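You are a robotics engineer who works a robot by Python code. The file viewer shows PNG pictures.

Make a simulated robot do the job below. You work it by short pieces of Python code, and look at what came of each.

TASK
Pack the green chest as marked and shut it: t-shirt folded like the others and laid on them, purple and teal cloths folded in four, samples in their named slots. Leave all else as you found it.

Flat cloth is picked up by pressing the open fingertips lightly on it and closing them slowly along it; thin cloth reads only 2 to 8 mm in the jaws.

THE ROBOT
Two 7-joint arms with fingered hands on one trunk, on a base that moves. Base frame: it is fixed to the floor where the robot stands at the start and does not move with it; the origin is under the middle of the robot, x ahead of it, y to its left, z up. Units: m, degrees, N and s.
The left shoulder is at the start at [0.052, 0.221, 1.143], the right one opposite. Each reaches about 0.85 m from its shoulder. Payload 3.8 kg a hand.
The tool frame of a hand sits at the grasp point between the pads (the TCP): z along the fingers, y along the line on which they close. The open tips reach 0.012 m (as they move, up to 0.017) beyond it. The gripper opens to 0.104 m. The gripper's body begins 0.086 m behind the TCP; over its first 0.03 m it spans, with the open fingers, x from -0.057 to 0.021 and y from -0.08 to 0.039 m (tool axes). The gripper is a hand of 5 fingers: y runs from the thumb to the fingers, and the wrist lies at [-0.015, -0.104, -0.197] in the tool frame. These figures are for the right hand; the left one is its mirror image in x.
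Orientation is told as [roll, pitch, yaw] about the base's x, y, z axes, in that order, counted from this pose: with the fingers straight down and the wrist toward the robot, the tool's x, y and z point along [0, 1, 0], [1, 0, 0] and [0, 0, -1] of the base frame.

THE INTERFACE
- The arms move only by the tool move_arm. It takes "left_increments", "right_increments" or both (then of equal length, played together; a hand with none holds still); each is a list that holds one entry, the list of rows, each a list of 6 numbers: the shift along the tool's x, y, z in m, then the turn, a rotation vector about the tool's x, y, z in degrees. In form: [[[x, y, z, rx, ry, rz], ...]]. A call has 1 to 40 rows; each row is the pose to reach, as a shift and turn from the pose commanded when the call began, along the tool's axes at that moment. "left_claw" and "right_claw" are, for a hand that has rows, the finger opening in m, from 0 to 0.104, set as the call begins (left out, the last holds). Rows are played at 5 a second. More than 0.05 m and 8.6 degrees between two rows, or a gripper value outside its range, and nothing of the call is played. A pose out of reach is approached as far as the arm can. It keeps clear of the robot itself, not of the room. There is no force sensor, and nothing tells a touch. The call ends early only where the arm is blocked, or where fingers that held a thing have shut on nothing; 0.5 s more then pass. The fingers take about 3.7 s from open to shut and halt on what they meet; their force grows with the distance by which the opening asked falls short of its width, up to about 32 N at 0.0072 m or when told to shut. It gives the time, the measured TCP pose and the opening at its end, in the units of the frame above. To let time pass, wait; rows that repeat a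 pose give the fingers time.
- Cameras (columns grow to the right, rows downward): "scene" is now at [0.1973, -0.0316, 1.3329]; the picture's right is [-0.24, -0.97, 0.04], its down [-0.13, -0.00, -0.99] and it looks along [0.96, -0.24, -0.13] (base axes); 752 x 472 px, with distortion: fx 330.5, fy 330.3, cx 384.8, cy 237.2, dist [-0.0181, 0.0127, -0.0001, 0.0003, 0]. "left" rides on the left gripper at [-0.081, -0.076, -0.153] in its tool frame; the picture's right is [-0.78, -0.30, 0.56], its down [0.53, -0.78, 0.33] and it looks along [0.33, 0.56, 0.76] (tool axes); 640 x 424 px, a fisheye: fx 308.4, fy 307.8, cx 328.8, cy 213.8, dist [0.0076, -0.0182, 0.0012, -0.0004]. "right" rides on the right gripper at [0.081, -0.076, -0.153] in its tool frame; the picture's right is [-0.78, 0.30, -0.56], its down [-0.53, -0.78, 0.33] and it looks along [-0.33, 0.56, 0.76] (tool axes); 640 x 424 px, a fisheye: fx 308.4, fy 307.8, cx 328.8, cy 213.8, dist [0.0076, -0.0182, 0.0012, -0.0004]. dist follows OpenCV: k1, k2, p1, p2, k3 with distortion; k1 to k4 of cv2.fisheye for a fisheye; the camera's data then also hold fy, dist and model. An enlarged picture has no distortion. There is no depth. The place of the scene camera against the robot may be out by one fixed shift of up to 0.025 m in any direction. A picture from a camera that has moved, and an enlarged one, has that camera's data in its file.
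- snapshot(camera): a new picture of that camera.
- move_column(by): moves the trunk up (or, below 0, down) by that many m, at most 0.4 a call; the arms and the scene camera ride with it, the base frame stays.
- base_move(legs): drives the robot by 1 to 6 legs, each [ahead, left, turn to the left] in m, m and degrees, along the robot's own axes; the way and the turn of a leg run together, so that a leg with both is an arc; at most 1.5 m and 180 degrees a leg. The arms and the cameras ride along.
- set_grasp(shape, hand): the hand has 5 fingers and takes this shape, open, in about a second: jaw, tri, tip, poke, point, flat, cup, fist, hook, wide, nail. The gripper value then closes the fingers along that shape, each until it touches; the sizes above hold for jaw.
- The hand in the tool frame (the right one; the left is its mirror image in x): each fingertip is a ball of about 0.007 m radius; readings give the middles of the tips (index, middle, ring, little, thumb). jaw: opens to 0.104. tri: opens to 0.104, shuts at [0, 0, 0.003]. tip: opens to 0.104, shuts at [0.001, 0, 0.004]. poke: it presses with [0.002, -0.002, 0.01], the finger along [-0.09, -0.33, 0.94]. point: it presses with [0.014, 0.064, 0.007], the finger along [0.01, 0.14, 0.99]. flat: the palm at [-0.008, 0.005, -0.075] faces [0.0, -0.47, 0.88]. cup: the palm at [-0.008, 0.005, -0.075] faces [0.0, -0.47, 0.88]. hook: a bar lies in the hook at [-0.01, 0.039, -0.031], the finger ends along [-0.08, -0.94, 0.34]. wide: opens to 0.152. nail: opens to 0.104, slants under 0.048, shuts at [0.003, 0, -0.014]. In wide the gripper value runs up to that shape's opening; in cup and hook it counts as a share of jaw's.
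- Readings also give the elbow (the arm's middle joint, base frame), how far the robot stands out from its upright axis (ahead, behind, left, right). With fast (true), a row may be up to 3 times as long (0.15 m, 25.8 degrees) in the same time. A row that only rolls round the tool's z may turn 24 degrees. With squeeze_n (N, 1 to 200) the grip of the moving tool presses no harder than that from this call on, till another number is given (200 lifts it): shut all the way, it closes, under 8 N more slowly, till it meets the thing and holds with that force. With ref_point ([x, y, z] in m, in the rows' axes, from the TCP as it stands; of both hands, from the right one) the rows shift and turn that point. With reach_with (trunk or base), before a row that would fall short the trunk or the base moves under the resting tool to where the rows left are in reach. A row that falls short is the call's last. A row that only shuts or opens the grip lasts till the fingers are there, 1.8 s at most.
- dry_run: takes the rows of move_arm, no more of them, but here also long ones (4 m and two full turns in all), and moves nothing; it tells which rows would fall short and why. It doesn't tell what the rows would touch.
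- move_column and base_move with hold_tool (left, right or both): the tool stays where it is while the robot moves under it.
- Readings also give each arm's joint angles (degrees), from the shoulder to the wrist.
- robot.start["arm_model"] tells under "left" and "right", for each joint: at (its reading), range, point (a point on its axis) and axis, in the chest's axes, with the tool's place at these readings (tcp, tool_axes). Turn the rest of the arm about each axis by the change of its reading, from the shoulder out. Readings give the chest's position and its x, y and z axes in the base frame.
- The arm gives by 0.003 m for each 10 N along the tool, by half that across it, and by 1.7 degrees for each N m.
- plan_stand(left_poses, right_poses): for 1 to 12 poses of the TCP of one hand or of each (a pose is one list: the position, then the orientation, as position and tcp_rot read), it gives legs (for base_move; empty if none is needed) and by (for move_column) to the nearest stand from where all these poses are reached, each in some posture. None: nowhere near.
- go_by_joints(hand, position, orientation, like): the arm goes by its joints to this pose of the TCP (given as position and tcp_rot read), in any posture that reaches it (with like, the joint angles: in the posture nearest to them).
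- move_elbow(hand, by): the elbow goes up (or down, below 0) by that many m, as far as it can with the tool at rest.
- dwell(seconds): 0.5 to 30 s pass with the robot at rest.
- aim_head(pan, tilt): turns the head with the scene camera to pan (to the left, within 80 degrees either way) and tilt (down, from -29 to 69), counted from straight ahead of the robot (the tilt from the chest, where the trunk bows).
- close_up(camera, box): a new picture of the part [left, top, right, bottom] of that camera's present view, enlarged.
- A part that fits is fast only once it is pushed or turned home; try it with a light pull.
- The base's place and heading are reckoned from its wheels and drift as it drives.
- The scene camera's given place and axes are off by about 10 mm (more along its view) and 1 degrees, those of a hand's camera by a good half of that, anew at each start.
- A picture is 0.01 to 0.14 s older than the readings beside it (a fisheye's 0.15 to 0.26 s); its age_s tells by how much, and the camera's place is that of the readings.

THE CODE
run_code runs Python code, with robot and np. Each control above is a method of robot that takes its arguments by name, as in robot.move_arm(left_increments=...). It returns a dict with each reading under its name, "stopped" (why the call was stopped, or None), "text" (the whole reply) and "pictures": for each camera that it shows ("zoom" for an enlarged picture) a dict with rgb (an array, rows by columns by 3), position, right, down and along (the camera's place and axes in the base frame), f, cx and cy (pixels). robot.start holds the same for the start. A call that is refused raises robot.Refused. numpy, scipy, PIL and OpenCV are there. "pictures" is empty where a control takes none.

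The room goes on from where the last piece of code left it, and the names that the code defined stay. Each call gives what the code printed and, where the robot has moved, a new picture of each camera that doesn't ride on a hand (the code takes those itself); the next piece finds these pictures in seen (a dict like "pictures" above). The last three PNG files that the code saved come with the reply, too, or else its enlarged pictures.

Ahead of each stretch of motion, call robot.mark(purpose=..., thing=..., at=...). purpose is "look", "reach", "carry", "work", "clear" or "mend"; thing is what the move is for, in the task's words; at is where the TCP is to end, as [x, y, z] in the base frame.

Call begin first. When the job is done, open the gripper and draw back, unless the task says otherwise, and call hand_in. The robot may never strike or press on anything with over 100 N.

Request:
begin()

```text
The code runs in /workdir/runs/start0.
t: 0.0
left_position: [0.5784, 0.2159, 1.3756]
left_tcp_rot: [-0.3, -0.3, -0.1]
left_width: 0.1037
left_shape: jaw
left_fingertips: [[-0.0067, 0.0578, 0.0027], [0.0112, 0.0587, 0.0046], [0.0281, 0.0595, -0.0002], [0.0434, 0.0565, -0.0196], [0.0001, -0.0592, 0.0019]]
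left_joint angles: [144.3, 22.8, -90.8, 41.0, 93.7, -97.6, 18.6]
left_elbow: [0.2471, 0.3071, 1.344]
right_position: [0.5137, -0.2527, 1.3343]
right_tcp_rot: [0.2, -0.5, 0.3]
right_width: 0.1037
right_shape: jaw
right_fingertips: [[0.0059, 0.0584, 0.0037], [-0.0115, 0.0597, 0.004], [-0.0274, 0.0588, 0.0001], [-0.0422, 0.0565, -0.0189], [0.0008, -0.0595, 0.0025]]
right_joint angles: [142.7, 44.9, -85.0, 74.9, -87.6, 100.6, -149.6]
right_elbow: [0.213, -0.4059, 1.3038]
trunk travel left (down, up): [-0.221, 0.235]
robot x, y, heading: [0.0034, -0.0034, 0.2]
stands out: [0.66, 0.34, 0.37, 0.47]
chest position: [0.0126, -0.0, 1.1482]
chest axes: [[0.9893, 0.0, -0.1457], [0.0, 1.0, 0.0], [0.1457, 0.0, 0.9893]]
head pan, tilt: [-14.1, -0.8]
at 0 s; pictures: scene
```

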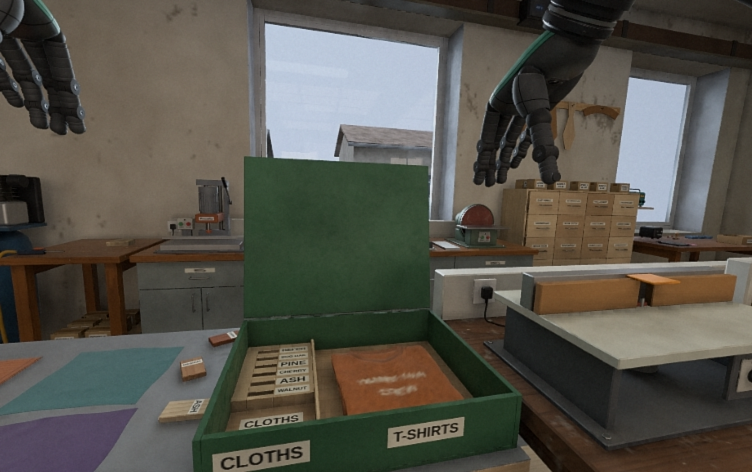

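```python
import json, cv2
from PIL import Image
print({k:v for k,v in robot.start.items() if k not in('pictures','text')})
robot.mark(purpose="look", thing="table", at=[0.578,0.216,1.376])
r=robot.aim_head(pan=15,tilt=30)
print(r['text'])
p=r['pictures']['scene']; print({k:v for k,v in p.items() if k!='rgb'})
```

```text
{'stopped': None, 't': 0.0, 'left_position': [0.5784, 0.2159, 1.3756], 'left_tcp_rot': [-0.3, -0.3, -0.1], 'left_width': 0.1037, 'left_shape': 'jaw', 'left_fingertips': [[-0.0067, 0.0578, 0.0027], [0.0112, 0.0587, 0.0046], [0.0281, 0.0595, -0.0002], [0.0434, 0.0565, -0.0196], [0.0001, -0.0592, 0.0019]], 'left_joint angles': [144.3, 22.8, -90.8, 41.0, 93.7, -97.6, 18.6], 'left_elbow': [0.2471, 0.3071, 1.344], 'right_position': [0.5137, -0.2527, 1.3343], 'right_tcp_rot': [0.2, -0.5, 0.3], 'right_width': 0.1037, 'right_shape': 'jaw', 'right_fingertips': [[0.0059, 0.0584, 0.0037], [-0.0115, 0.0597, 0.004], [-0.0274, 0.0588, 0.0001], [-0.0422, 0.0565, -0.0189], [0.0008, -0.0595, 0.0025]], 'right_joint angles': [142.7, 44.9, -85.0, 74.9, -87.6, 100.6, -149.6], 'right_elbow': [0.213, -0.4059, 1.3038], 'trunk travel left (down, up)': [-0.221, 0.235], 'robot x, y, heading': [0.0034, -0.0034, 0.2], 'stands out': [0.66, 0.34, 0.37, 0.47], 'chest position': [0.0126, -0.0, 1.1482], 'chest axes': [[0.9893, 0.0, -0.1457], [0.0, 1.0, 0.0], [0.1457, 0.0, 0.9893]], 'head pan, tilt': [-14.1, -0.8], 'arm_model': {'left': {'at': [144.28, 22.77, -90.81, 41.03, 93.65, -97.55, 18.57], 'range': [[-66.0, 170.0], [-23.0, 147.0], [-147.0, 147.0], [2.0, 144.0], [-164.0, 164.0], [-115.0, 115.0], [-172.0, 172.0]], 'point': [[0.0397, 0.1521, 0.0002], [0.0397, 0.2211, 0.0002], [0.0868, 0.255, 0.0658], [0.2038, 0.3069, 0.2279], [0.2679, 0.3021, 0.316], [0.3932, 0.2322, 0.4868], [0.4325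, 0.2319, 0.4483]], 'axis': [[0.0, -1.0, 0.0], [-0.812, 0.0, 0.5836], [-0.5381, -0.3871, -0.7487], [0.8088, 0.013, -0.588], [-0.5617, 0.3133, -0.7657], [-0.2254, -0.9485, -0.2227], [-0.7153, 0.0059, 0.6988]], 'slides': [False, False, False, False, False, False, False], 'tcp': [0.5261, 0.2159, 0.3076], 'tool_axes': [[0.003, 1.0, -0.0053], [0.9886, -0.0021, 0.1507], [0.1507, -0.0057, -0.9886]]}, 'right': {'at': [142.69, 44.92, -85.01, 74.94, -87.57, 100.58, -149.65], 'range': [[-66.0, 170.0], [-23.0, 147.0], [-147.0, 147.0], [2.0, 144.0], [-164.0, 164.0], [-115.0, 115.0], [-172.0, 172.0]], 'point': [[0.0397, -0.1521, 0.0002], [0.0397, -0.2211, 0.0002], [0.0773, -0.2829, 0.0496], [0.1755, -0.4064, 0.1828], [0.2329, -0.3798, 0.2716], [0.3347, -0.2687, 0.4361], [0.3742, -0.2685, 0.3978]], 'axis': [[0.0, -1.0, 0.0], [0.7955, 0.0, -0.6059], [0.429, -0.7061, 0.5633], [-0.8297, -0.0615, 0.5548], [0.4563, 0.4978, 0.7376], [-0.3564, 0.8617, -0.361], [0.7177, 0.0051, -0.6963]], 'slides': [False, False, False, False, False, False, False], 'tcp': [0.4682, -0.2527, 0.2574], 'tool_axes': [[-0.0053, 1.0, 0.0019], [0.988, 0.005, 0.1542], [0.1541, 0.0027, -0.988]]}}}
t: 1.4
left_position: [0.5783, 0.2159, 1.3756]
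left_tcp_rot: [-0.3, -0.3, -0.1]
left_width: 0.1037
left_shape: jaw
left_fingertips: [[-0.0067, 0.0578, 0.0027], [0.0112, 0.0587, 0.0046], [0.0281, 0.0595, -0.0002], [0.0434, 0.0565, -0.0196], [0.0001, -0.0592, 0.0019]]
left_joint angles: [144.3, 22.8, -90.8, 41.0, 93.7, -97.6, 18.6]
left_elbow: [0.2471, 0.3071, 1.344]
right_position: [0.5136, -0.2528, 1.3344]
right_tcp_rot: [0.2, -0.5, 0.3]
right_width: 0.1037
right_shape: jaw
right_fingertips: [[0.0059, 0.0584, 0.0037], [-0.0115, 0.0597, 0.004], [-0.0274, 0.0588, 0.0001], [-0.0422, 0.0565, -0.0189], [0.0008, -0.0595, 0.0025]]
right_joint angles: [142.7, 44.9, -85.0, 74.9, -87.6, 100.6, -149.6]
right_elbow: [0.213, -0.4059, 1.3038]
trunk travel left (down, up): [-0.221, 0.235]
robot x, y, heading: [0.0034, -0.0034, 0.2]
stands out: [0.66, 0.34, 0.37, 0.47]
chest position: [0.0125, -0.0, 1.1482]
chest axes: [[0.9893, 0.0, -0.1457], [0.0, 1.0, 0.0], [0.1457, 0.0, 0.9893]]
head pan, tilt: [15.0, 30.0]
Traceback (most recent call last):
  File "code1", line 8, in <module>
    p=r['pictures']['scene']; print({k:v for k,v in p.items() if k!='rgb'})
      ~~~~~~~~~~~~~^^^^^^^^^
KeyError: 'scene'
at 1 s; pictures: scene
```

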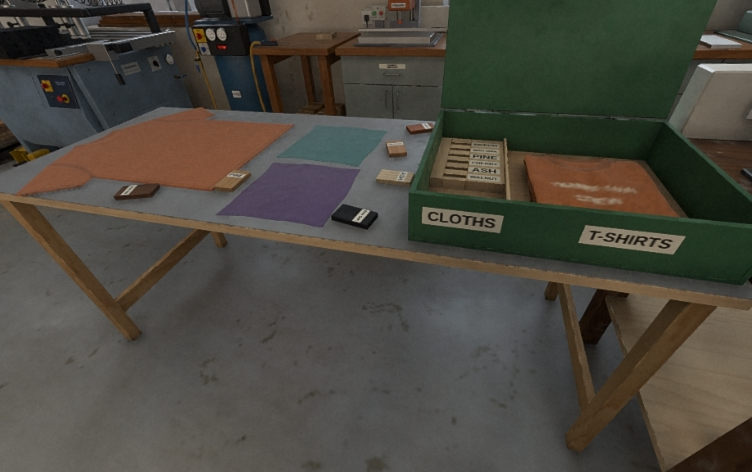

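```python
def info(p): return {k:(np.round(v,4).tolist() if not isinstance(v,(str,type(None))) else v) for k,v in p.items() if k!='rgb'}
print(info(seen['scene']))
S0=robot.snapshot(camera='scene')['pictures']['scene']
print(info(S0))
for i,b in enumerate([[410,90,720,290],[270,90,450,250],[0,80,310,240]]):
    z=robot.close_up(camera='scene',box=b)['pictures']['zoom']
    print(info(z), z['rgb'].shape)
    Image.fromarray(z['rgb']).save(f'z{i}.png')
```

```text
{'position': [0.182, 0.0324, 1.2643], 'right': [0.2563, -0.9659, -0.0378], 'down': [-0.6041, -0.1295, -0.7863], 'along': [0.7546, 0.2243, -0.6167], 'f': 330.5, 'cx': 384.8, 'cy': 237.2, 'fy': 330.3, 'dist': [-0.0181, 0.0127, -0.0001, 0.0003, 0.0], 'model': 'radial', 'age_s': 0.135}
{'position': [0.182, 0.0324, 1.2643], 'right': [0.2563, -0.9659, -0.0378], 'down': [-0.6041, -0.1295, -0.7863], 'along': [0.7546, 0.2243, -0.6167], 'f': 330.5, 'cx': 384.8, 'cy': 237.2, 'fy': 330.3, 'dist': [-0.0181, 0.0127, -0.0001, 0.0003, 0.0], 'model': 'radial', 'age_s': 0.135}
{'position': [0.182, 0.0324, 1.2643], 'right': [0.2563, -0.9659, -0.0378], 'down': [-0.6041, -0.1295, -0.7863], 'along': [0.7546, 0.2243, -0.6167], 'f': 774.6, 'cx': -48.1, 'cy': 347.1, 'age_s': 0.135} (472, 752, 3)
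{'position': [0.182, 0.0324, 1.2643], 'right': [0.2563, -0.9659, -0.0378], 'down': [-0.6041, -0.1295, -0.7863], 'along': [0.7546, 0.2243, -0.6167], 'f': 969.4, 'cx': 449.2, 'cy': 433.9, 'age_s': 0.135} (472, 752, 3)
{'position': [0.182, 0.0324, 1.2643], 'right': [0.2563, -0.9659, -0.0378], 'down': [-0.6041, -0.1295, -0.7863], 'along': [0.7546, 0.2243, -0.6167], 'f': 799.7, 'cx': 933.0, 'cy': 423.8, 'age_s': 0.135} (472, 752, 3)
at 1 s; pictures: z0.png, z1.png, z2.png
```

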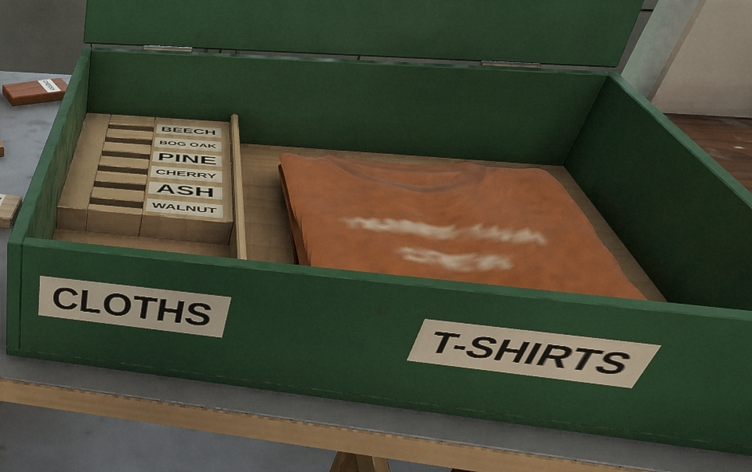

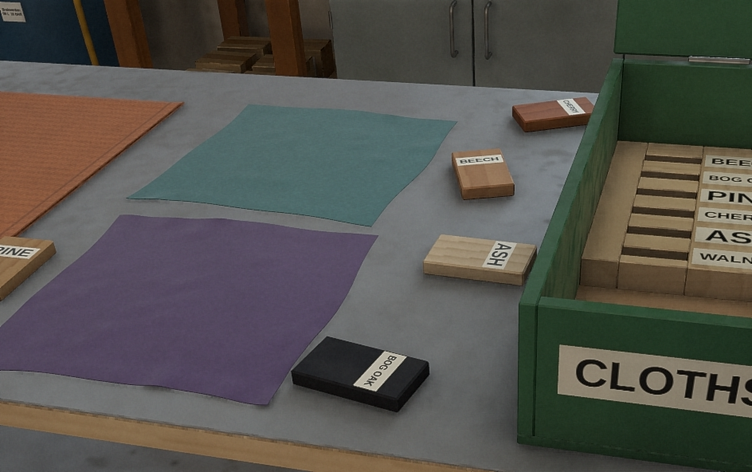

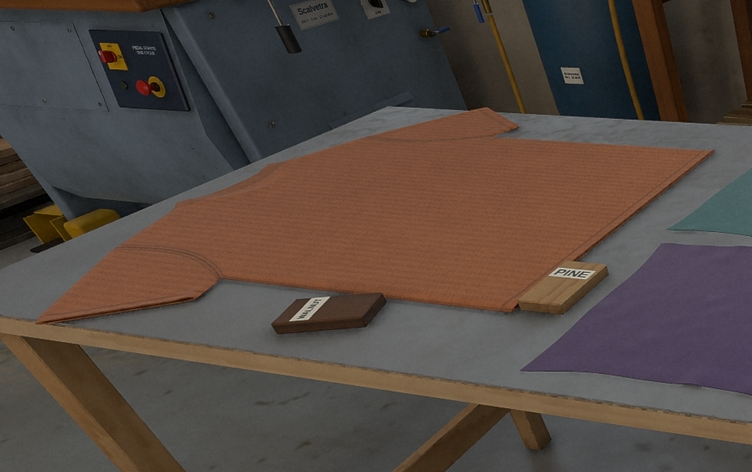

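```python
L0=robot.snapshot(camera='left')['pictures']['left']
R0=robot.snapshot(camera='right')['pictures']['right']
print(info(L0));print(info(R0))
Image.fromarray(L0['rgb']).resize((1280,848),Image.LANCZOS).save('l.png');Image.fromarray(R0['rgb']).resize((1280,848),Image.LANCZOS).save('r.png')
```

```text
{'position': [0.5013, 0.1351, 1.5288], 'right': [-0.2972, -0.7775, -0.5542], 'down': [-0.7736, 0.5363, -0.3377], 'along': [0.5597, 0.3283, -0.7608], 'f': 308.4, 'cx': 328.8, 'cy': 213.8, 'fy': 307.8, 'dist': [0.0076, -0.0182, 0.0012, -0.0004], 'model': 'fisheye', 'age_s': 0.228}
{'position': [0.435, -0.1715, 1.4861], 'right': [0.2948, -0.7773, 0.5558], 'down': [-0.773, -0.5359, -0.3397], 'along': [0.5619, -0.3294, -0.7588], 'f': 308.4, 'cx': 328.8, 'cy': 213.8, 'fy': 307.8, 'dist': [0.0076, -0.0182, 0.0012, -0.0004], 'model': 'fisheye', 'age_s': 0.196}
at 1 s; pictures: l.png, r.png
```

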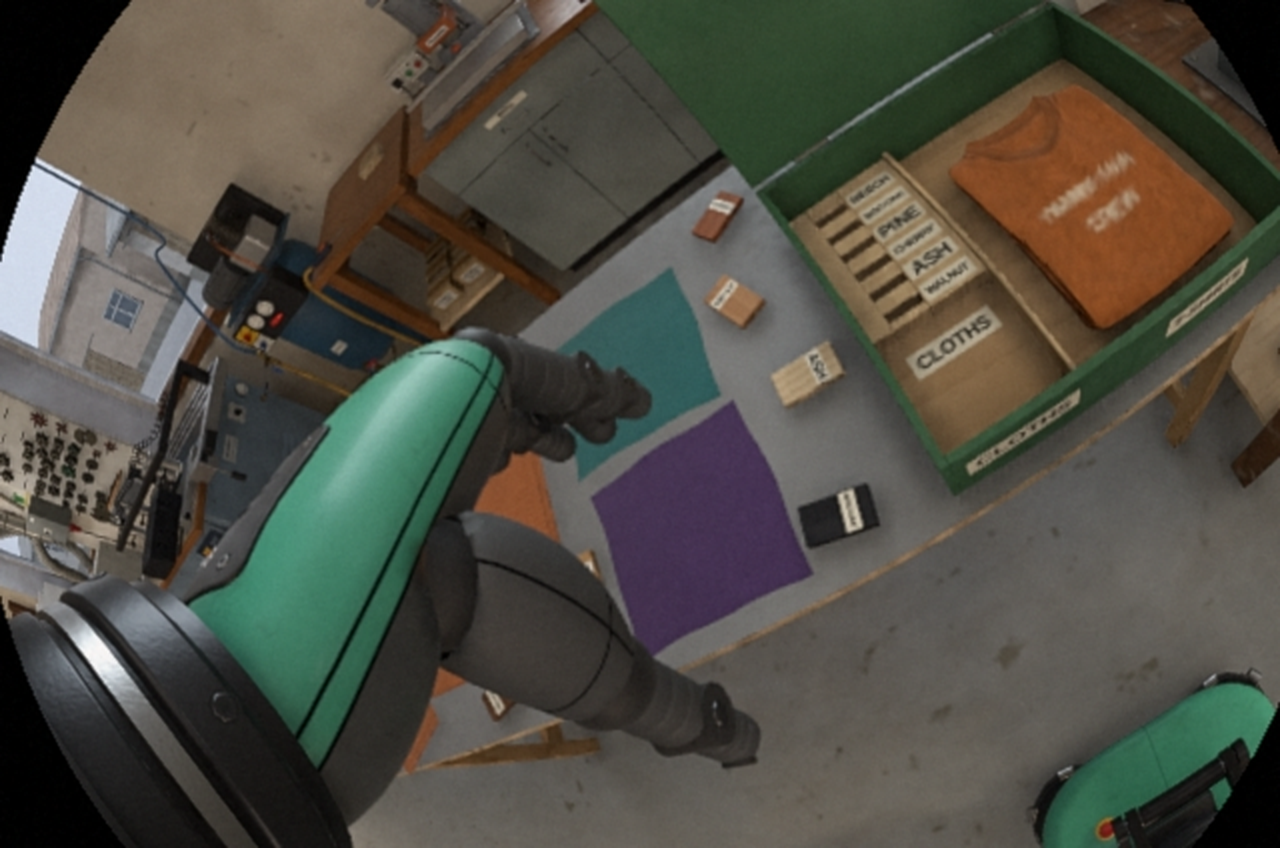

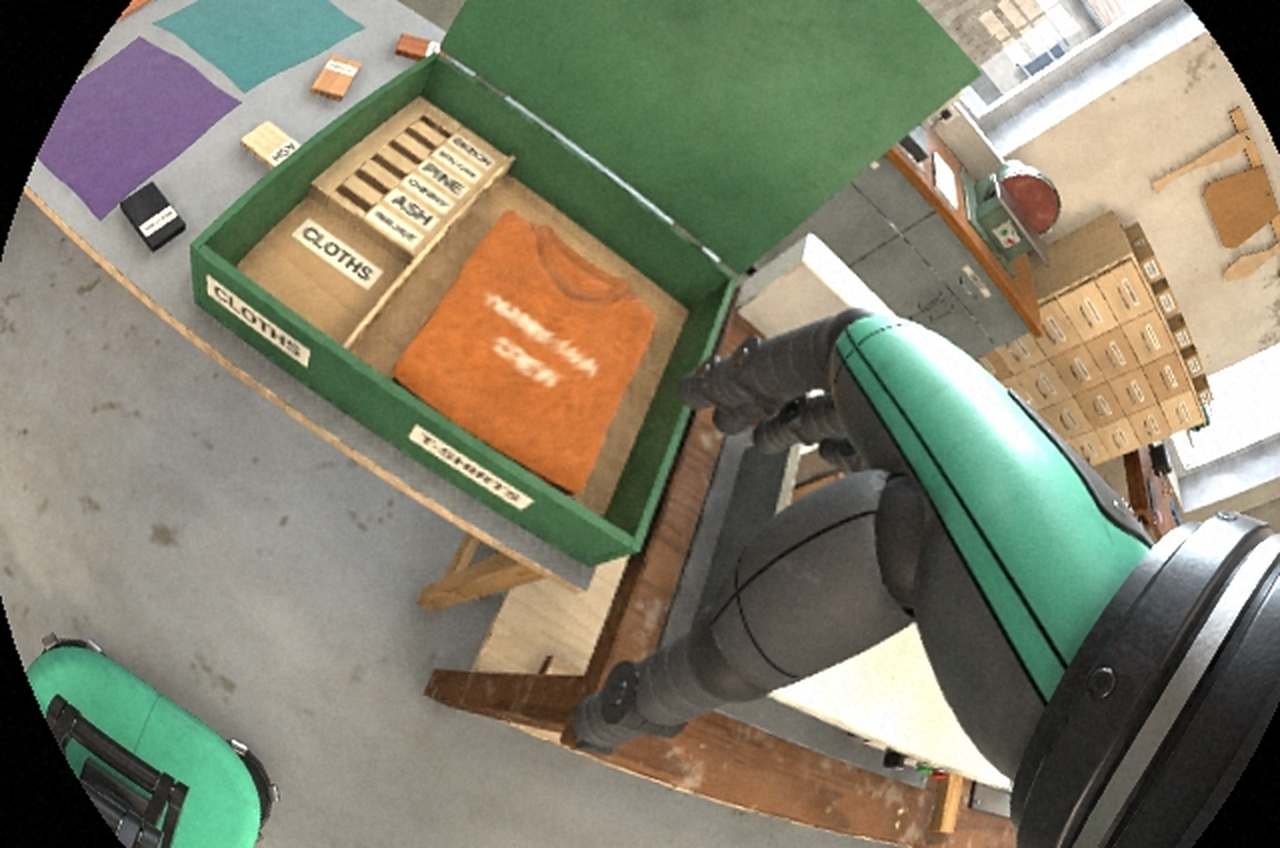

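```python
from scipy.spatial.transform import Rotation as Rot
from scipy.optimize import least_squares
np.set_printoptions(precision=4,suppress=True,linewidth=150)
def camR(p): return np.array([p['right'],p['down'],p['along']],float).T
def ray(p,u,v):
    K=np.array([[p['f'],0,p['cx']],[0,p.get('fy',p['f']),p['cy']],[0,0,1.]])
    pt=np.array([[[u,v]]],float)
    m=p.get('model')
    if m=='fisheye':
        xd=(u-p['cx'])/p['f']; yd=(v-p['cy'])/p['fy']; td=np.hypot(xd,yd); k=p['dist']; t=td
        for _ in range(20):
            t-= (t*(1+k[0]*t**2+k[1]*t**4+k[2]*t**6+k[3]*t**8)-td)/(1+3*k[0]*t**2+5*k[1]*t**4+7*k[2]*t**6+9*k[3]*t**8)
        d=np.array([np.sin(t)*xd/max(td,1e-9),np.sin(t)*yd/max(td,1e-9),np.cos(t)])
    elif m=='radial':
        q=cv2.undistortPoints(pt,K,np.array(p['dist'],float))[0,0]; d=np.array([q[0],q[1],1.])
    else:
        d=np.array([(u-p['cx'])/p['f'],(v-p['cy'])/p.get('fy',p['f']),1.])
    d=camR(p)@d
    return np.array(p['position'],float), d/np.linalg.norm(d)
def proj(p,P):
    P=np.asarray(P,float); sh=P.shape[:-1]; c=(P.reshape(-1,3)-np.array(p['position']))@camR(p)
    m=p.get('model'); fy=p.get('fy',p['f'])
    if m=='fisheye':
        r=np.hypot(c[:,0],c[:,1]); t=np.arctan2(r,c[:,2]); k=p['dist']
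        td=t*(1+k[0]*t**2+k[1]*t**4+k[2]*t**6+k[3]*t**8); x=c[:,0]/np.maximum(r,1e-9)*td; y=c[:,1]/np.maximum(r,1e-9)*td
        bad=t>1.35
    else:
        x=c[:,0]/c[:,2]; y=c[:,1]/c[:,2]; bad=c[:,2]<=0.01
        if m=='radial':
            k1,k2,p1,p2,k3=p['dist']; r2=x*x+y*y; f=1+k1*r2+k2*r2**2+k3*r2**3
            x,y=x*f+2*p1*x*y+p2*(r2+2*x*x), y*f+p1*(r2+2*y*y)+2*p2*x*y
    uv=np.stack([x*p['f']+p['cx'],y*fy+p['cy']],-1); uv[bad]=-1e4
    return uv.reshape(sh+(2,))
def onz(p,u,v,z):
    o,d=ray(p,u,v); return o+d*(z-o[2])/d[2]
def tri(obs):
    A=np.zeros((3,3));b=np.zeros(3);rs=[ray(*o) for o in obs]
    for o,d in rs:
        M=np.eye(3)-np.outer(d,d);A+=M;b+=M@o
    P=np.linalg.solve(A,b)
    return P,[round(float(np.linalg.norm(np.cross(P-o,d))),4) for o,d in rs]
def topview(p,z,xr,yr,res=0.001,grid=0.05,name=None):
    xs=np.arange(xr[1],xr[0],-res); ys=np.arange(yr[1],yr[0],-res)
    X,Y=np.meshgrid(xs,ys,indexing='ij'); uv=proj(p,np.stack([X,Y,np.full_like(X,z)],-1)).astype(np.float32)
    im=cv2.remap(np.ascontiguousarray(p['rgb']),uv[...,0],uv[...,1],cv2.INTER_CUBIC)
    raw=im.copy()
    if grid:
        ov=im.copy()
        for x in np.arange(np.ceil(xr[0]/grid)*grid,xr[1],grid):
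            r=int(round((xr[1]-x)/res)); cv2.line(ov,(0,r),(im.shape[1],r),(255,255,0),1)
        for y in np.arange(np.ceil(yr[0]/grid)*grid,yr[1],grid):
            c=int(round((yr[1]-y)/res)); cv2.line(ov,(c,0),(c,im.shape[0]),(255,255,0),1)
        im=cv2.addWeighted(im,0.75,ov,0.25,0)
        for x in np.arange(np.ceil(xr[0]/grid)*grid,xr[1],grid):
            r=int(round((xr[1]-x)/res)); cv2.putText(im,f'{x:.2f}',(2,r-2),0,0.4,(255,255,255),1)
        for y in np.arange(np.ceil(yr[0]/grid)*grid,yr[1],grid):
            c=int(round((yr[1]-y)/res)); cv2.putText(im,f'{y:.2f}',(c+2,12),0,0.4,(255,255,255),1)
    if name: Image.fromarray(im).save(name)
    return im if name is None else None
h=lambda u,v:((u+.5)/2-.5,(v+.5)/2-.5)
pts={'purple FR':[(L0,*h(733,400)),(R0,*h(241,102)),(S0,360,170)],
'purple NR':[(L0,*h(812,574)),(R0,*h(101,219)),(S0,323,226)],
'purple FL':[(L0,*h(591,497)),(R0,*h(141,37)),(S0,273,164)],
'teal NR':[(L0,*h(720,397)),(R0,*h(244,92)),(S0,358,166)],
'teal FR':[(L0,*h(672,268)),(R0,*h(364,28)),(S0,387,131)],
'chest NL top':[(L0,*h(942,466)),(R0,*h(191,243)),(S0,410,193)],
'chest NL bot':[(L0,*h(956,494)),(R0,*h(194,300)),(S0,408,239)],
'chest FL top':[(L0,*h(756,189)),(R0,*h(438,53)),(S0,441,109)],
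'chest FR top':[(L0,*h(1053,5)),(R0,*h(738,276)),(S0,669,121)],
}
for k,o in pts.items(): print(k,tri(o),tri(o[:2]))
```

```text
purple FR (array([0.9672, 0.3165, 0.8468]), [0.0069, 0.0059, 0.0115]) (array([0.9683, 0.3109, 0.845 ]), [0.0026, 0.0026])
purple NR (array([0.7011, 0.3173, 0.8459]), [0.0038, 0.0046, 0.0076]) (array([0.7031, 0.3156, 0.8404]), [0.0015, 0.0015])
purple FL (array([0.9704, 0.5872, 0.8394]), [0.0092, 0.0059, 0.0147]) (array([0.969 , 0.5761, 0.842 ]), [0.0019, 0.0019])
teal NR (array([0.9834, 0.3288, 0.8491]), [0.0047, 0.0067, 0.0106]) (array([0.9888, 0.3269, 0.841 ]), [0.0017, 0.0017])
teal FR (array([1.2436, 0.3075, 0.8544]), [0.0086, 0.0096, 0.015]) (array([1.2496, 0.3023, 0.8479]), [0.005, 0.005])
chest NL top (array([0.6963, 0.127 , 0.9538]), [0.0038, 0.0033, 0.0066]) (array([0.6964, 0.1235, 0.9532]), [0.0012, 0.0012])
chest NL bot (array([0.6946, 0.1284, 0.8478]), [0.0051, 0.0039, 0.0078]) (array([0.6945, 0.1242, 0.8479]), [0.0021, 0.0021])
chest FL top (array([1.1518, 0.1218, 0.9619]), [0.0071, 0.0119, 0.0147]) (array([1.1644, 0.1169, 0.9494]), [0.0057, 0.0057])
chest FR top (array([ 1.1312, -0.4258,  0.9678]), [0.0038, 0.0054, 0.0069]) (array([ 1.1351, -0.4323,  0.9637]), [0.0029, 0.0029])
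at 1 s; pictures: none, as the robot has not moved
```

```python
topview(S0,0.845,(0.55,1.5),(-0.5,1.5),res=0.0015,grid=0.1,name='a.png')
topview(L0,0.845,(0.55,1.45),(-0.55,0.75),res=0.001,grid=0.1,name='b.png')
topview(R0,0.855,(0.55,1.45),(-0.55,0.75),res=0.001,grid=0.1,name='c.png')
```

```text
at 1 s; pictures: a.png, b.png, c.png
```

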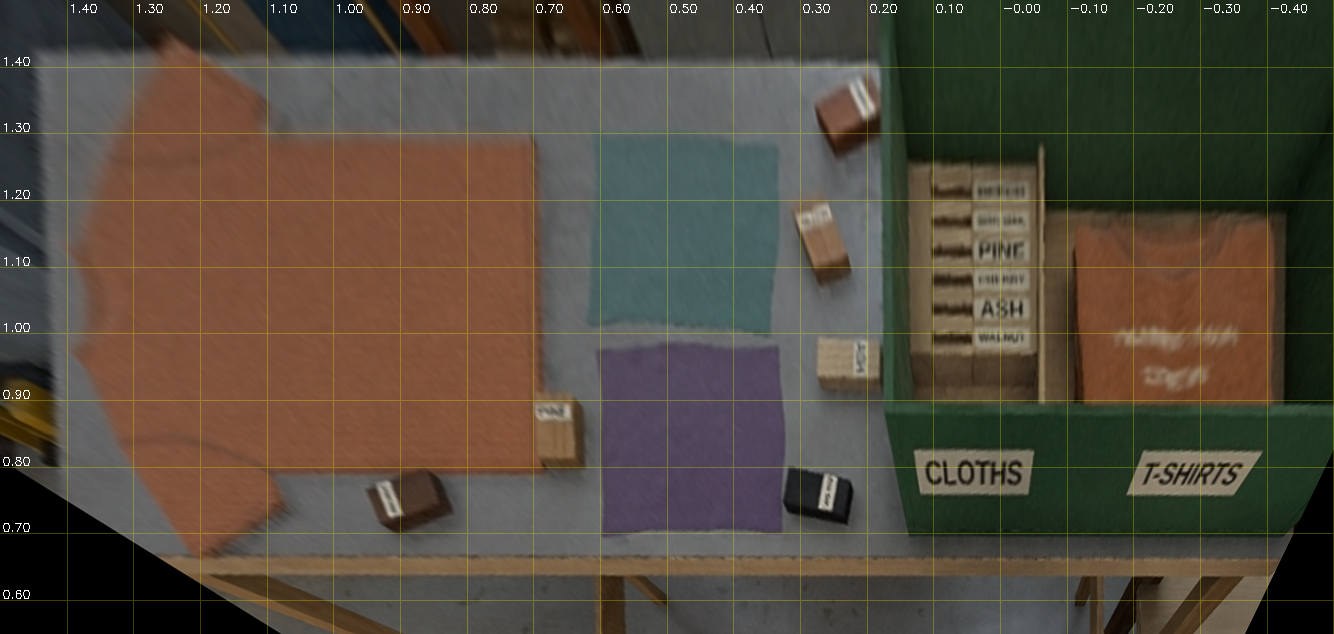

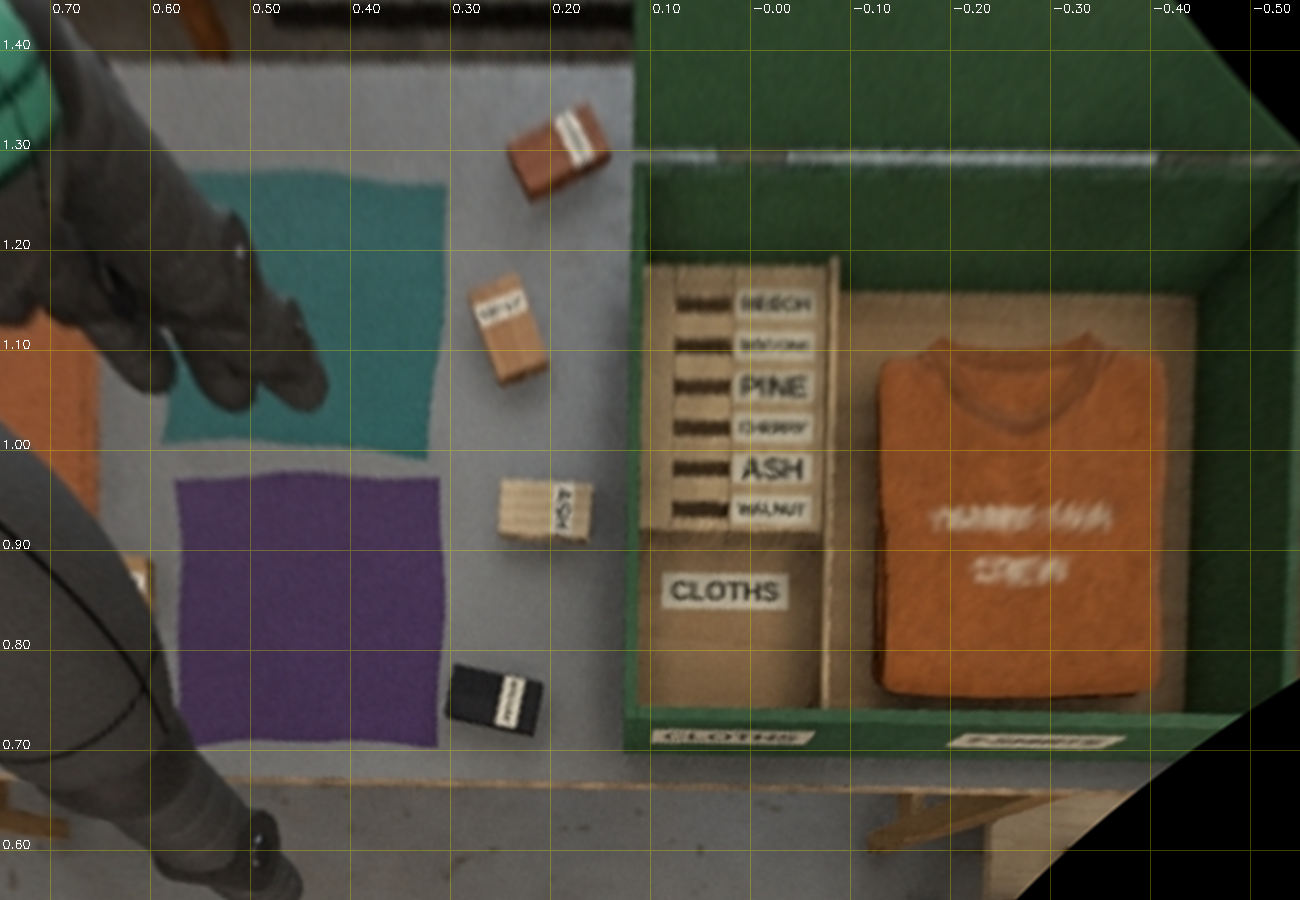

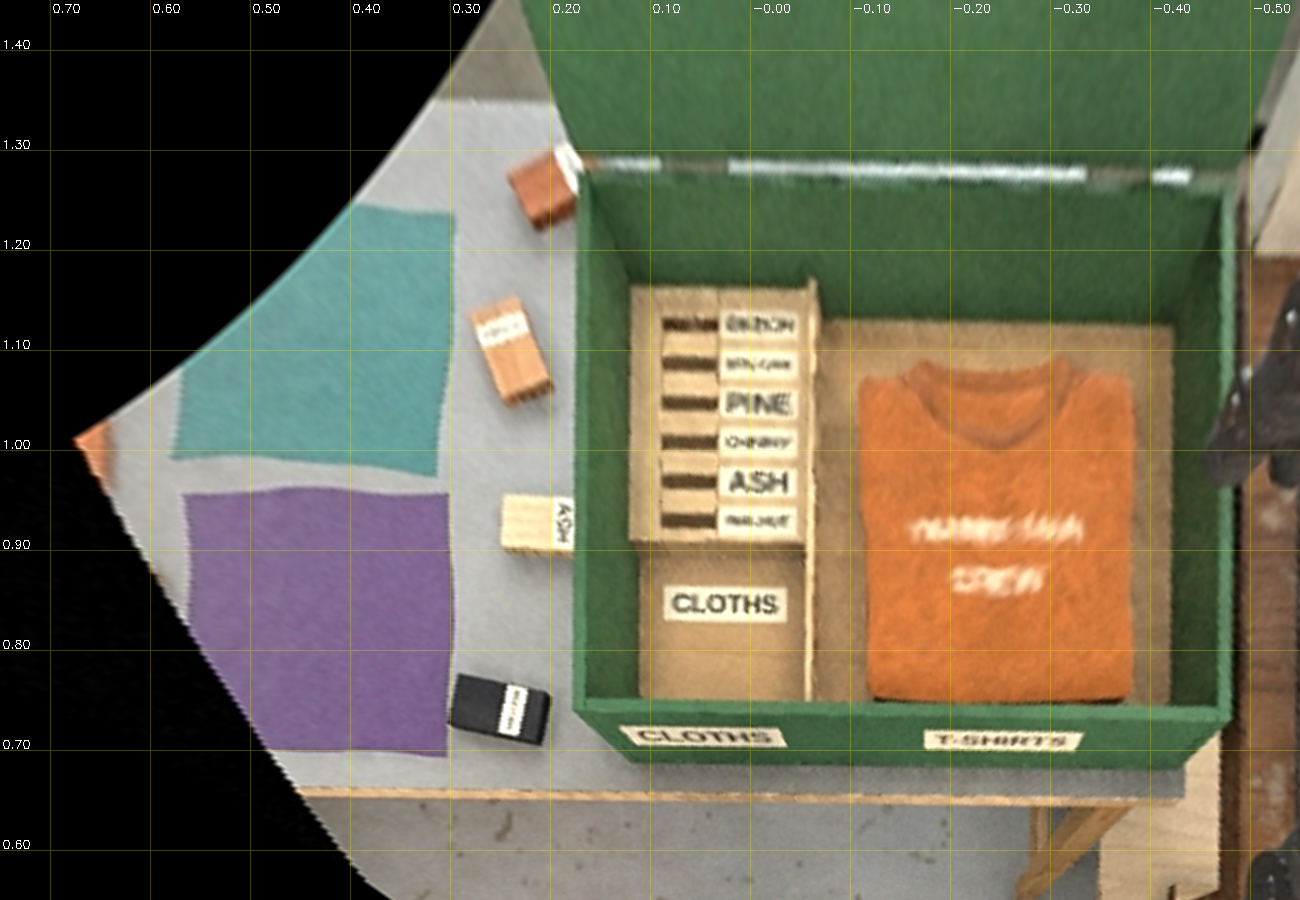

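```python
robot.mark(purpose="look", thing="t-shirt", at=[0.578,0.216,1.376])
r=robot.aim_head(pan=55,tilt=33)
for x in [1.0,1.15,1.28]:
  for pitch in [0,-25]:
    r=robot.plan_stand(left_poses=[[x,1.25,0.86,0,pitch,0]],right_poses=[[x,0.70,0.86,0,pitch,0]])
    print(x,pitch,r['text'][:400])
print(r.keys())
```

```text
1.0 0 legs: [[0.525, 0.675, 0.0]]
by: 0.0
1.0 -25 legs: [[0.525, 0.6, 0.0]]
by: -0.1
1.15 0 legs: [[0.6, 0.75, 0.0]]
by: -0.1
1.15 -25 legs: [[0.6, 0.675, 0.0]]
by: -0.1
1.28 0 legs: [[0.6, 0.975, 0.0]]
by: -0.1
1.28 -25 legs: [[0.6, 0.825, 0.0]]
by: -0.1
dict_keys(['stopped', 'text', 'legs', 'by', 'pictures'])
at 3 s; pictures: scene
```

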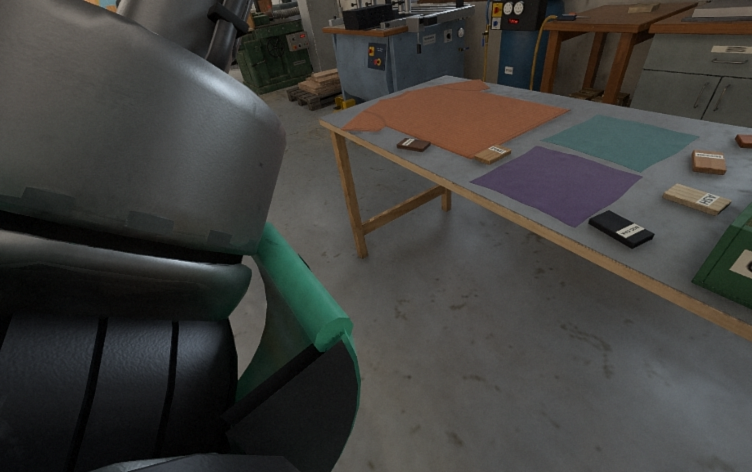

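```python
S1=seen['scene']
zl=robot.close_up(camera='left',box=[490,310,640,424])['pictures']['zoom']
zr=robot.close_up(camera='right',box=[0,300,160,424])['pictures']['zoom']
Image.fromarray(zl['rgb']).save('a.png');Image.fromarray(zr['rgb']).save('b.png')
print(info(zl),info(zr))
print(tri([(L0,*h(1245,748)),(R0,*h(182,790))]))
print(tri([(L0,*h(1105,828)),(R0,*h(48,740))]))
print(onz(L0,*h(1180,700),0.3),onz(R0,*h(170,700),0.3))
z=robot.close_up(camera='scene',box=[440,130,540,180])['pictures']['zoom'];Image.fromarray(z['rgb']).save('c.png')
```

```text
{'position': [0.5013, 0.1351, 1.5288], 'right': [-0.2973, -0.7775, -0.5542], 'down': [-0.7736, 0.5363, -0.3376], 'along': [0.5597, 0.3283, -0.7609], 'f': 358.2, 'cx': -128.4, 'cy': -128.4, 'age_s': 0.226} {'position': [0.435, -0.1715, 1.4861], 'right': [0.2948, -0.7773, 0.5558], 'down': [-0.773, -0.5359, -0.3396], 'along': [0.5618, -0.3294, -0.7588], 'f': 351.1, 'cx': 752.8, 'cy': -113.1, 'age_s': 0.194}
(array([ 0.1693, -0.1125,  0.5416]), [0.0007, 0.0007])
(array([0.1184, 0.1293, 0.457 ]), [0.041, 0.041])
[ 0.26   -0.0863  0.3   ] [ 0.2448 -0.0161  0.3   ]
at 3 s; pictures: a.png, b.png, c.png
```

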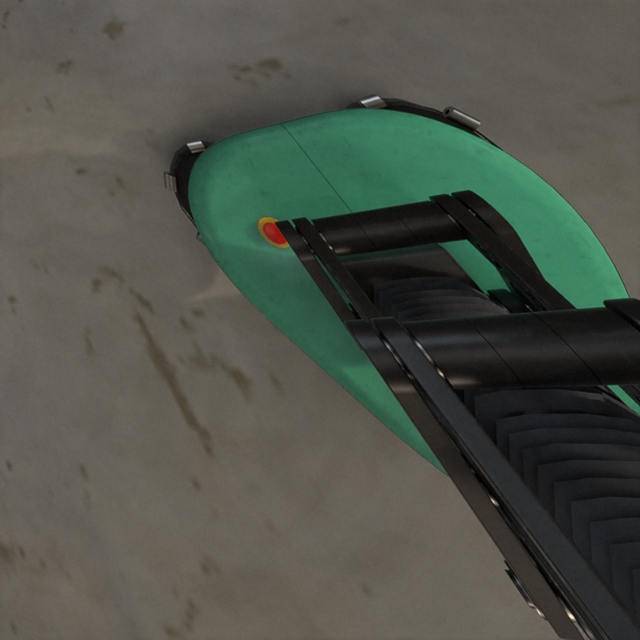

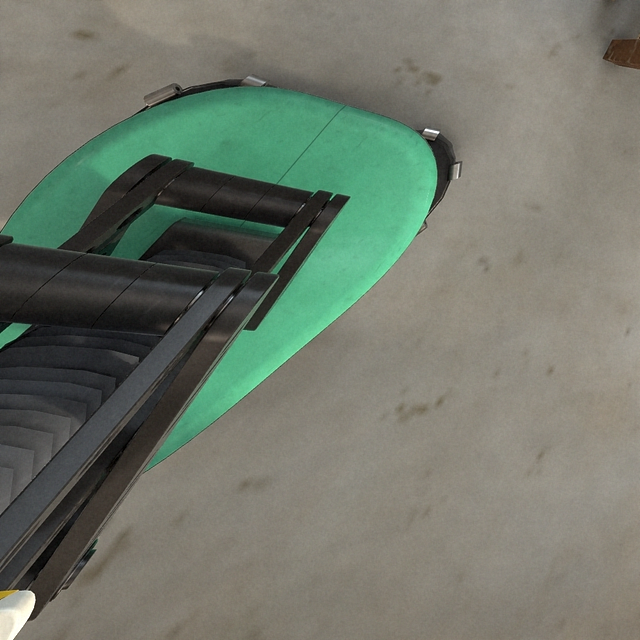

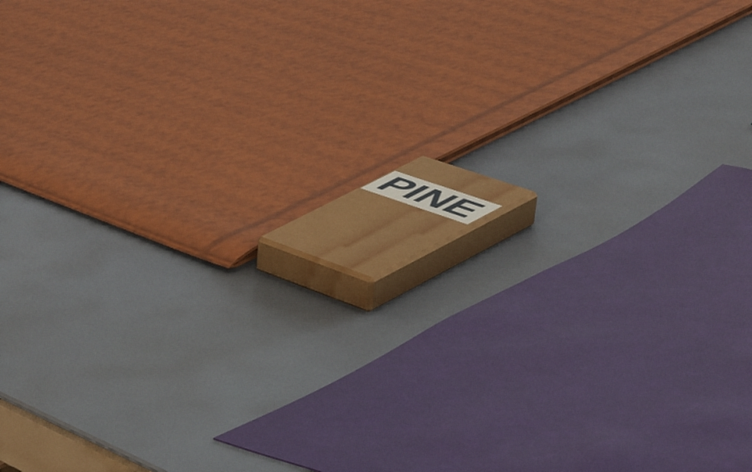

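```python
print(tri([(zl,400,322),(zr,12,240)]), tri([(zl,608,303),(zr,222,270)]))
print(tri([(zl,312,220),(zr,193,163)]), tri([(zl,432,197),(zr,316,192)]))
print(tri([(zl,283,124),(zr,346,106)]))
print(tri([(zl,373,102),(zr,432,133)]),tri([(zl,195,147),(zr,254,81)]))
for u,v in [(362,257),(447,210),(330,135),(319,121)]:
    print(onz(S1,u,v,0),onz(S1,u,v,0.845))
```

```text
(array([0.1654, 0.079 , 0.7461]), [0.0029, 0.0029]) (array([ 0.1673, -0.0748,  0.7526]), [0.003, 0.003])
(array([0.178 , 0.0751, 0.5175]), [0.0043, 0.0043]) (array([ 0.174 , -0.0761,  0.5077]), [0.0061, 0.0061])
(array([ 0.253 , -0.0019,  0.3218]), [0.007, 0.007])
(array([ 0.2356, -0.1682,  0.2445]), [0.0064, 0.0064]) (array([0.2389, 0.1686, 0.2476]), [0.0067, 0.0067])
[0.7463 1.4612 0.    ] [0.3355 0.5521 0.845 ]
[1.4344 1.4667 0.    ] [0.5639 0.554  0.845 ]
[1.5757 3.4452 0.    ] [0.6109 1.2108 0.845 ]
[1.7147 4.0047 0.    ] [0.657  1.3966 0.845 ]
at 3 s; pictures: none, as the robot has not moved
```

```python
for pitch,yaw in [(0,0),(-15,0),(-30,0),(15,0)]:
  for d in [0.6,0.7,0.75,0.8,0.85,0.9,0.95]:
    r=robot.plan_stand(left_poses=[[d,0.28,0.855,0,pitch,yaw]],right_poses=[[d,-0.28,0.855,0,pitch,-yaw]])
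    print(pitch,d,r['legs'],r['by'])
B0=np.array([[0,1,0],[1,0,0],[0,0,-1]],float).T
def RM(rpy): return Rot.from_euler('xyz',rpy,degrees=True).as_matrix()@B0
st=robot.start
def relrow(p0,R0_,p,R): return list(R0_.T@(np.array(p)-p0))+list(Rot.from_matrix(R0_.T@R).as_rotvec(degrees=True))
for d in [0.7,0.8,0.85]:
    row=relrow(np.array(st['left_position']),RM(st['left_tcp_rot']),[d,0.28,0.855],RM([0,0,0]))
    print(d,robot.dry_run(left_increments=[[row]])['text'])
```

```text
0 0.6 [] 0.0
0 0.7 [[0.075, 0.0, 0.0]] 0.0
0 0.75 [[0.075, 0.0, 0.0]] -0.1
0 0.8 [[0.15, 0.0, 0.0]] -0.1
0 0.85 [[0.225, 0.0, 0.0]] 0.0
0 0.9 [[0.225, 0.0, 0.0]] -0.1
0 0.95 [[0.3, 0.0, 0.0]] -0.1
-15 0.6 [] 0.0
-15 0.7 [] -0.1
-15 0.75 [[0.075, 0.0, 0.0]] 0.0
-15 0.8 [[0.075, 0.0, 0.0]] -0.1
-15 0.85 [[0.15, 0.0, 0.0]] -0.1
-15 0.9 [[0.225, 0.0, 0.0]] 0.0
-15 0.95 [[0.225, 0.0, 0.0]] -0.1
-30 0.6 [] 0.0
-30 0.7 [] 0.0
-30 0.75 [] -0.1
-30 0.8 [] -0.2
-30 0.85 [[0.15, 0.0, 0.0]] 0.0
-30 0.9 [[0.15, 0.0, 0.0]] -0.1
-30 0.95 [[0.15, 0.0, 0.0]] -0.2
15 0.6 [] -0.1
15 0.7 [[0.075, 0.0, 0.0]] -0.1
15 0.75 [[0.15, 0.0, 0.0]] -0.1
15 0.8 [[0.225, 0.0, 0.0]] 0.0
15 0.85 [[0.225, 0.0, 0.0]] -0.1
15 0.9 [[0.3, 0.0, 0.0]] -0.1
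15 0.95 [[0.375, 0.0, 0.0]] 0.0
0.7 every row is in reach
left fingertips at the last pose, as now bent (base frame): [[0.757, 0.274, 0.852], [0.758, 0.291, 0.851], [0.759, 0.308, 0.855], [0.756, 0.323, 0.874], [0.64, 0.28, 0.853]]
0.8 left hand would fall short: row 1 (row 1: the arm is stretched; short by 0.062 m and 0.0 degrees; the last pose is in reach with the trunk moved by -0.1 m; with reach_with the robot looks for a place from which the rows are in reach)
left fingertips at the last pose, as now bent (base frame): [[0.857, 0.274, 0.852], [0.858, 0.291, 0.851], [0.859, 0.308, 0.855], [0.856, 0.323, 0.874], [0.74, 0.28, 0.853]]
0.85 left hand would fall short: row 1 (row 1: the arm is stretched; short by 0.16 m and 0.0 degrees; no clear posture reaches the last pose from here; it does with the base 0.1 m ahead and 0.0 to the left and the trunk moved by -0.15; with reach_with the robot looks for a place from which the rows are in reach)
left fingertips at the last pose, as now bent (base frame): [[0.907, 0.274, 0.852], [0.908, 0.291, 0.851], [0.909, 0.308, 0.855], [0.906, 0.323, 0.874], [0.79, 0.28, 0.853]]
at 3 s; pictures: scene
```

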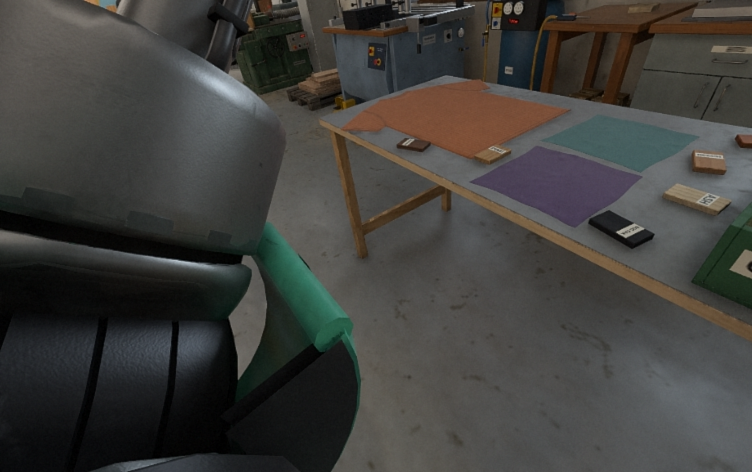

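```python
for pitch in [0,-10,-20,-30]:
  for d in [0.82,0.84,0.86,0.88,0.90,0.92]:
    row=relrow(np.array(st['left_position']),RM(st['left_tcp_rot']),[d,0.22,0.855],RM([0,pitch,0]))
    t=robot.dry_run(left_increments=[[row]])['text'].split('\n')[0]
    print(pitch,d,t[t.find('short by'):t.find('; with reach_with')])
```

```text
0 0.82 short by 0.094 m and 0.0 degrees; the last pose is in reach with the trunk moved by -0.1 m
0 0.84 short by 0.133 m and 0.0 degrees; the last pose is in reach with the trunk moved by -0.2 m
0 0.86 short by 0.173 m and 0.0 degrees; no clear posture reaches the last pose from here; it does with the base 0.1 m ahead and 0.0 to the left and the trunk moved by -0.15
0 0.88 short by 0.213 m and 0.0 degrees; no clear posture reaches the last pose from here; it does with the base 0.1 m ahead and 0.0 to the left and the trunk moved by -0.15
0 0.9 short by 0.25 m and 0.0 degrees; no clear posture reaches the last pose from here; it does with the base 0.2 m ahead and 0.0 to the left
0 0.92 short by 0.286 m and 0.0 degrees; no clear posture reaches the last pose from here; it does with the base 0.2 m ahead and 0.0 to the left
-10 0.82 short by 0.034 m and 1.0 degrees; the last pose is in reach with the trunk moved by -0.15 m
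-10 0.84 short by 0.073 m and 1.0 degrees; the last pose is in reach with the trunk moved by -0.2 m
-10 0.86 short by 0.111 m and 2.0 degrees; the last pose is in reach with the trunk moved by -0.15 m
-10 0.88 short by 0.15 m and 2.0 degrees; the last pose is in reach with the trunk moved by -0.2 m
-10 0.9 short by 0.188 m and 3.0 degrees; no clear posture reaches the last pose from here; it does with the base 0.1 m ahead and 0.0 to the left and the trunk moved by -0.15
-10 0.92 short by 0.226 m and 4.0 degrees; no clear posture reaches the last pose from here; it does with the base 0.1 m ahead and 0.0 to the left and the trunk moved by -0.15
-20 0.82 
-20 0.84 short by 0.026 m and 1.0 degrees; the last pose is in reach with the trunk moved by -0.15 m
-20 0.86 short by 0.062 m and 2.0 degrees; the last pose is in reach with the trunk moved by -0.2 m
-20 0.88 short by 0.098 m and 3.0 degrees; the last pose is in reach with the trunk moved by -0.1 m
-20 0.9 short by 0.135 m and 4.0 degrees; the last pose is in reach with the trunk moved by -0.15 m
-20 0.92 short by 0.17 m and 6.0 degrees; the last pose is in reach with the trunk moved by -0.2 m
-30 0.82 
-30 0.84 
-30 0.86 short by 0.031 m and 2.0 degrees; the last pose is in reach with the trunk moved by -0.15 m
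-30 0.88 short by 0.062 m and 3.0 degrees; the last pose is in reach with the trunk moved by -0.15 m
-30 0.9 short by 0.094 m and 4.0 degrees; the last pose is in reach with the trunk moved by -0.2 m
-30 0.92 short by 0.129 m and 7.0 degrees; the last pose is in reach with the trunk moved by -0.15 m
at 3 s; pictures: scene
```

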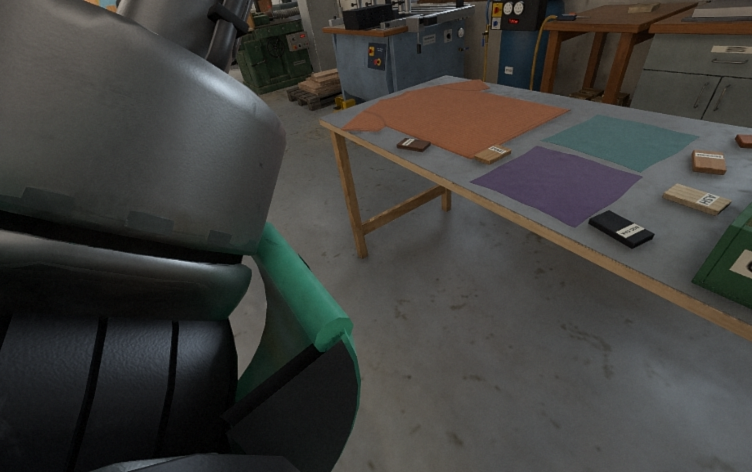

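```python
robot.mark(purpose="reach", thing="t-shirt", at=[0.82,1.17,1.376])
r=robot.base_move(legs=[[0.245,0.96,-0.2]])
r=robot.aim_head(pan=0,tilt=27)
print(r['text'])
def snap(c): return robot.snapshot(camera=c)['pictures'][c]
S2=snap('scene');L2=snap('left');R2=snap('right')
topview(L2,0.85,(0.6,1.45),(0.3,1.5),res=0.001,grid=0.05,name='a.png')
topview(R2,0.85,(0.6,1.45),(0.3,1.5),res=0.001,grid=0.05,name='b.png')
topview(S2,0.85,(0.6,1.45),(0.3,1.5),res=0.001,grid=0.05,name='c.png')
```

```text
t: 10.2
left_position: [0.8227, 1.1483, 1.3751]
left_tcp_rot: [-0.3, -0.3, -0.6]
left_width: 0.1037
left_shape: jaw
left_fingertips: [[-0.0067, 0.0578, 0.0027], [0.0112, 0.0587, 0.0046], [0.0281, 0.0595, -0.0002], [0.0434, 0.0565, -0.0196], [0.0001, -0.0592, 0.0019]]
left_joint angles: [144.2, 22.7, -90.8, 41.0, 93.6, -97.5, 18.6]
left_elbow: [0.4929, 1.242, 1.3439]
right_position: [0.7541, 0.6807, 1.3345]
right_tcp_rot: [0.2, -0.5, -0.2]
right_width: 0.1037
right_shape: jaw
right_fingertips: [[0.0059, 0.0584, 0.0037], [-0.0115, 0.0597, 0.004], [-0.0274, 0.0588, 0.0001], [-0.0422, 0.0565, -0.0189], [0.0008, -0.0595, 0.0025]]
right_joint angles: [142.7, 44.9, -85.0, 74.9, -87.6, 100.6, -149.6]
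right_elbow: [0.4518, 0.5291, 1.3039]
trunk travel left (down, up): [-0.221, 0.235]
robot x, y, heading: [0.2455, 0.9363, -0.6]
stands out: [0.66, 0.38, 0.37, 0.47]
chest position: [0.2553, 0.9372, 1.148]
chest axes: [[0.9893, -0.0078, -0.1457], [0.0079, 1.0, 0.0], [0.1457, -0.0012, 0.9893]]
head pan, tilt: [0.0, 26.9]
at 10 s; pictures: scene, a.png, b.png, c.png
```

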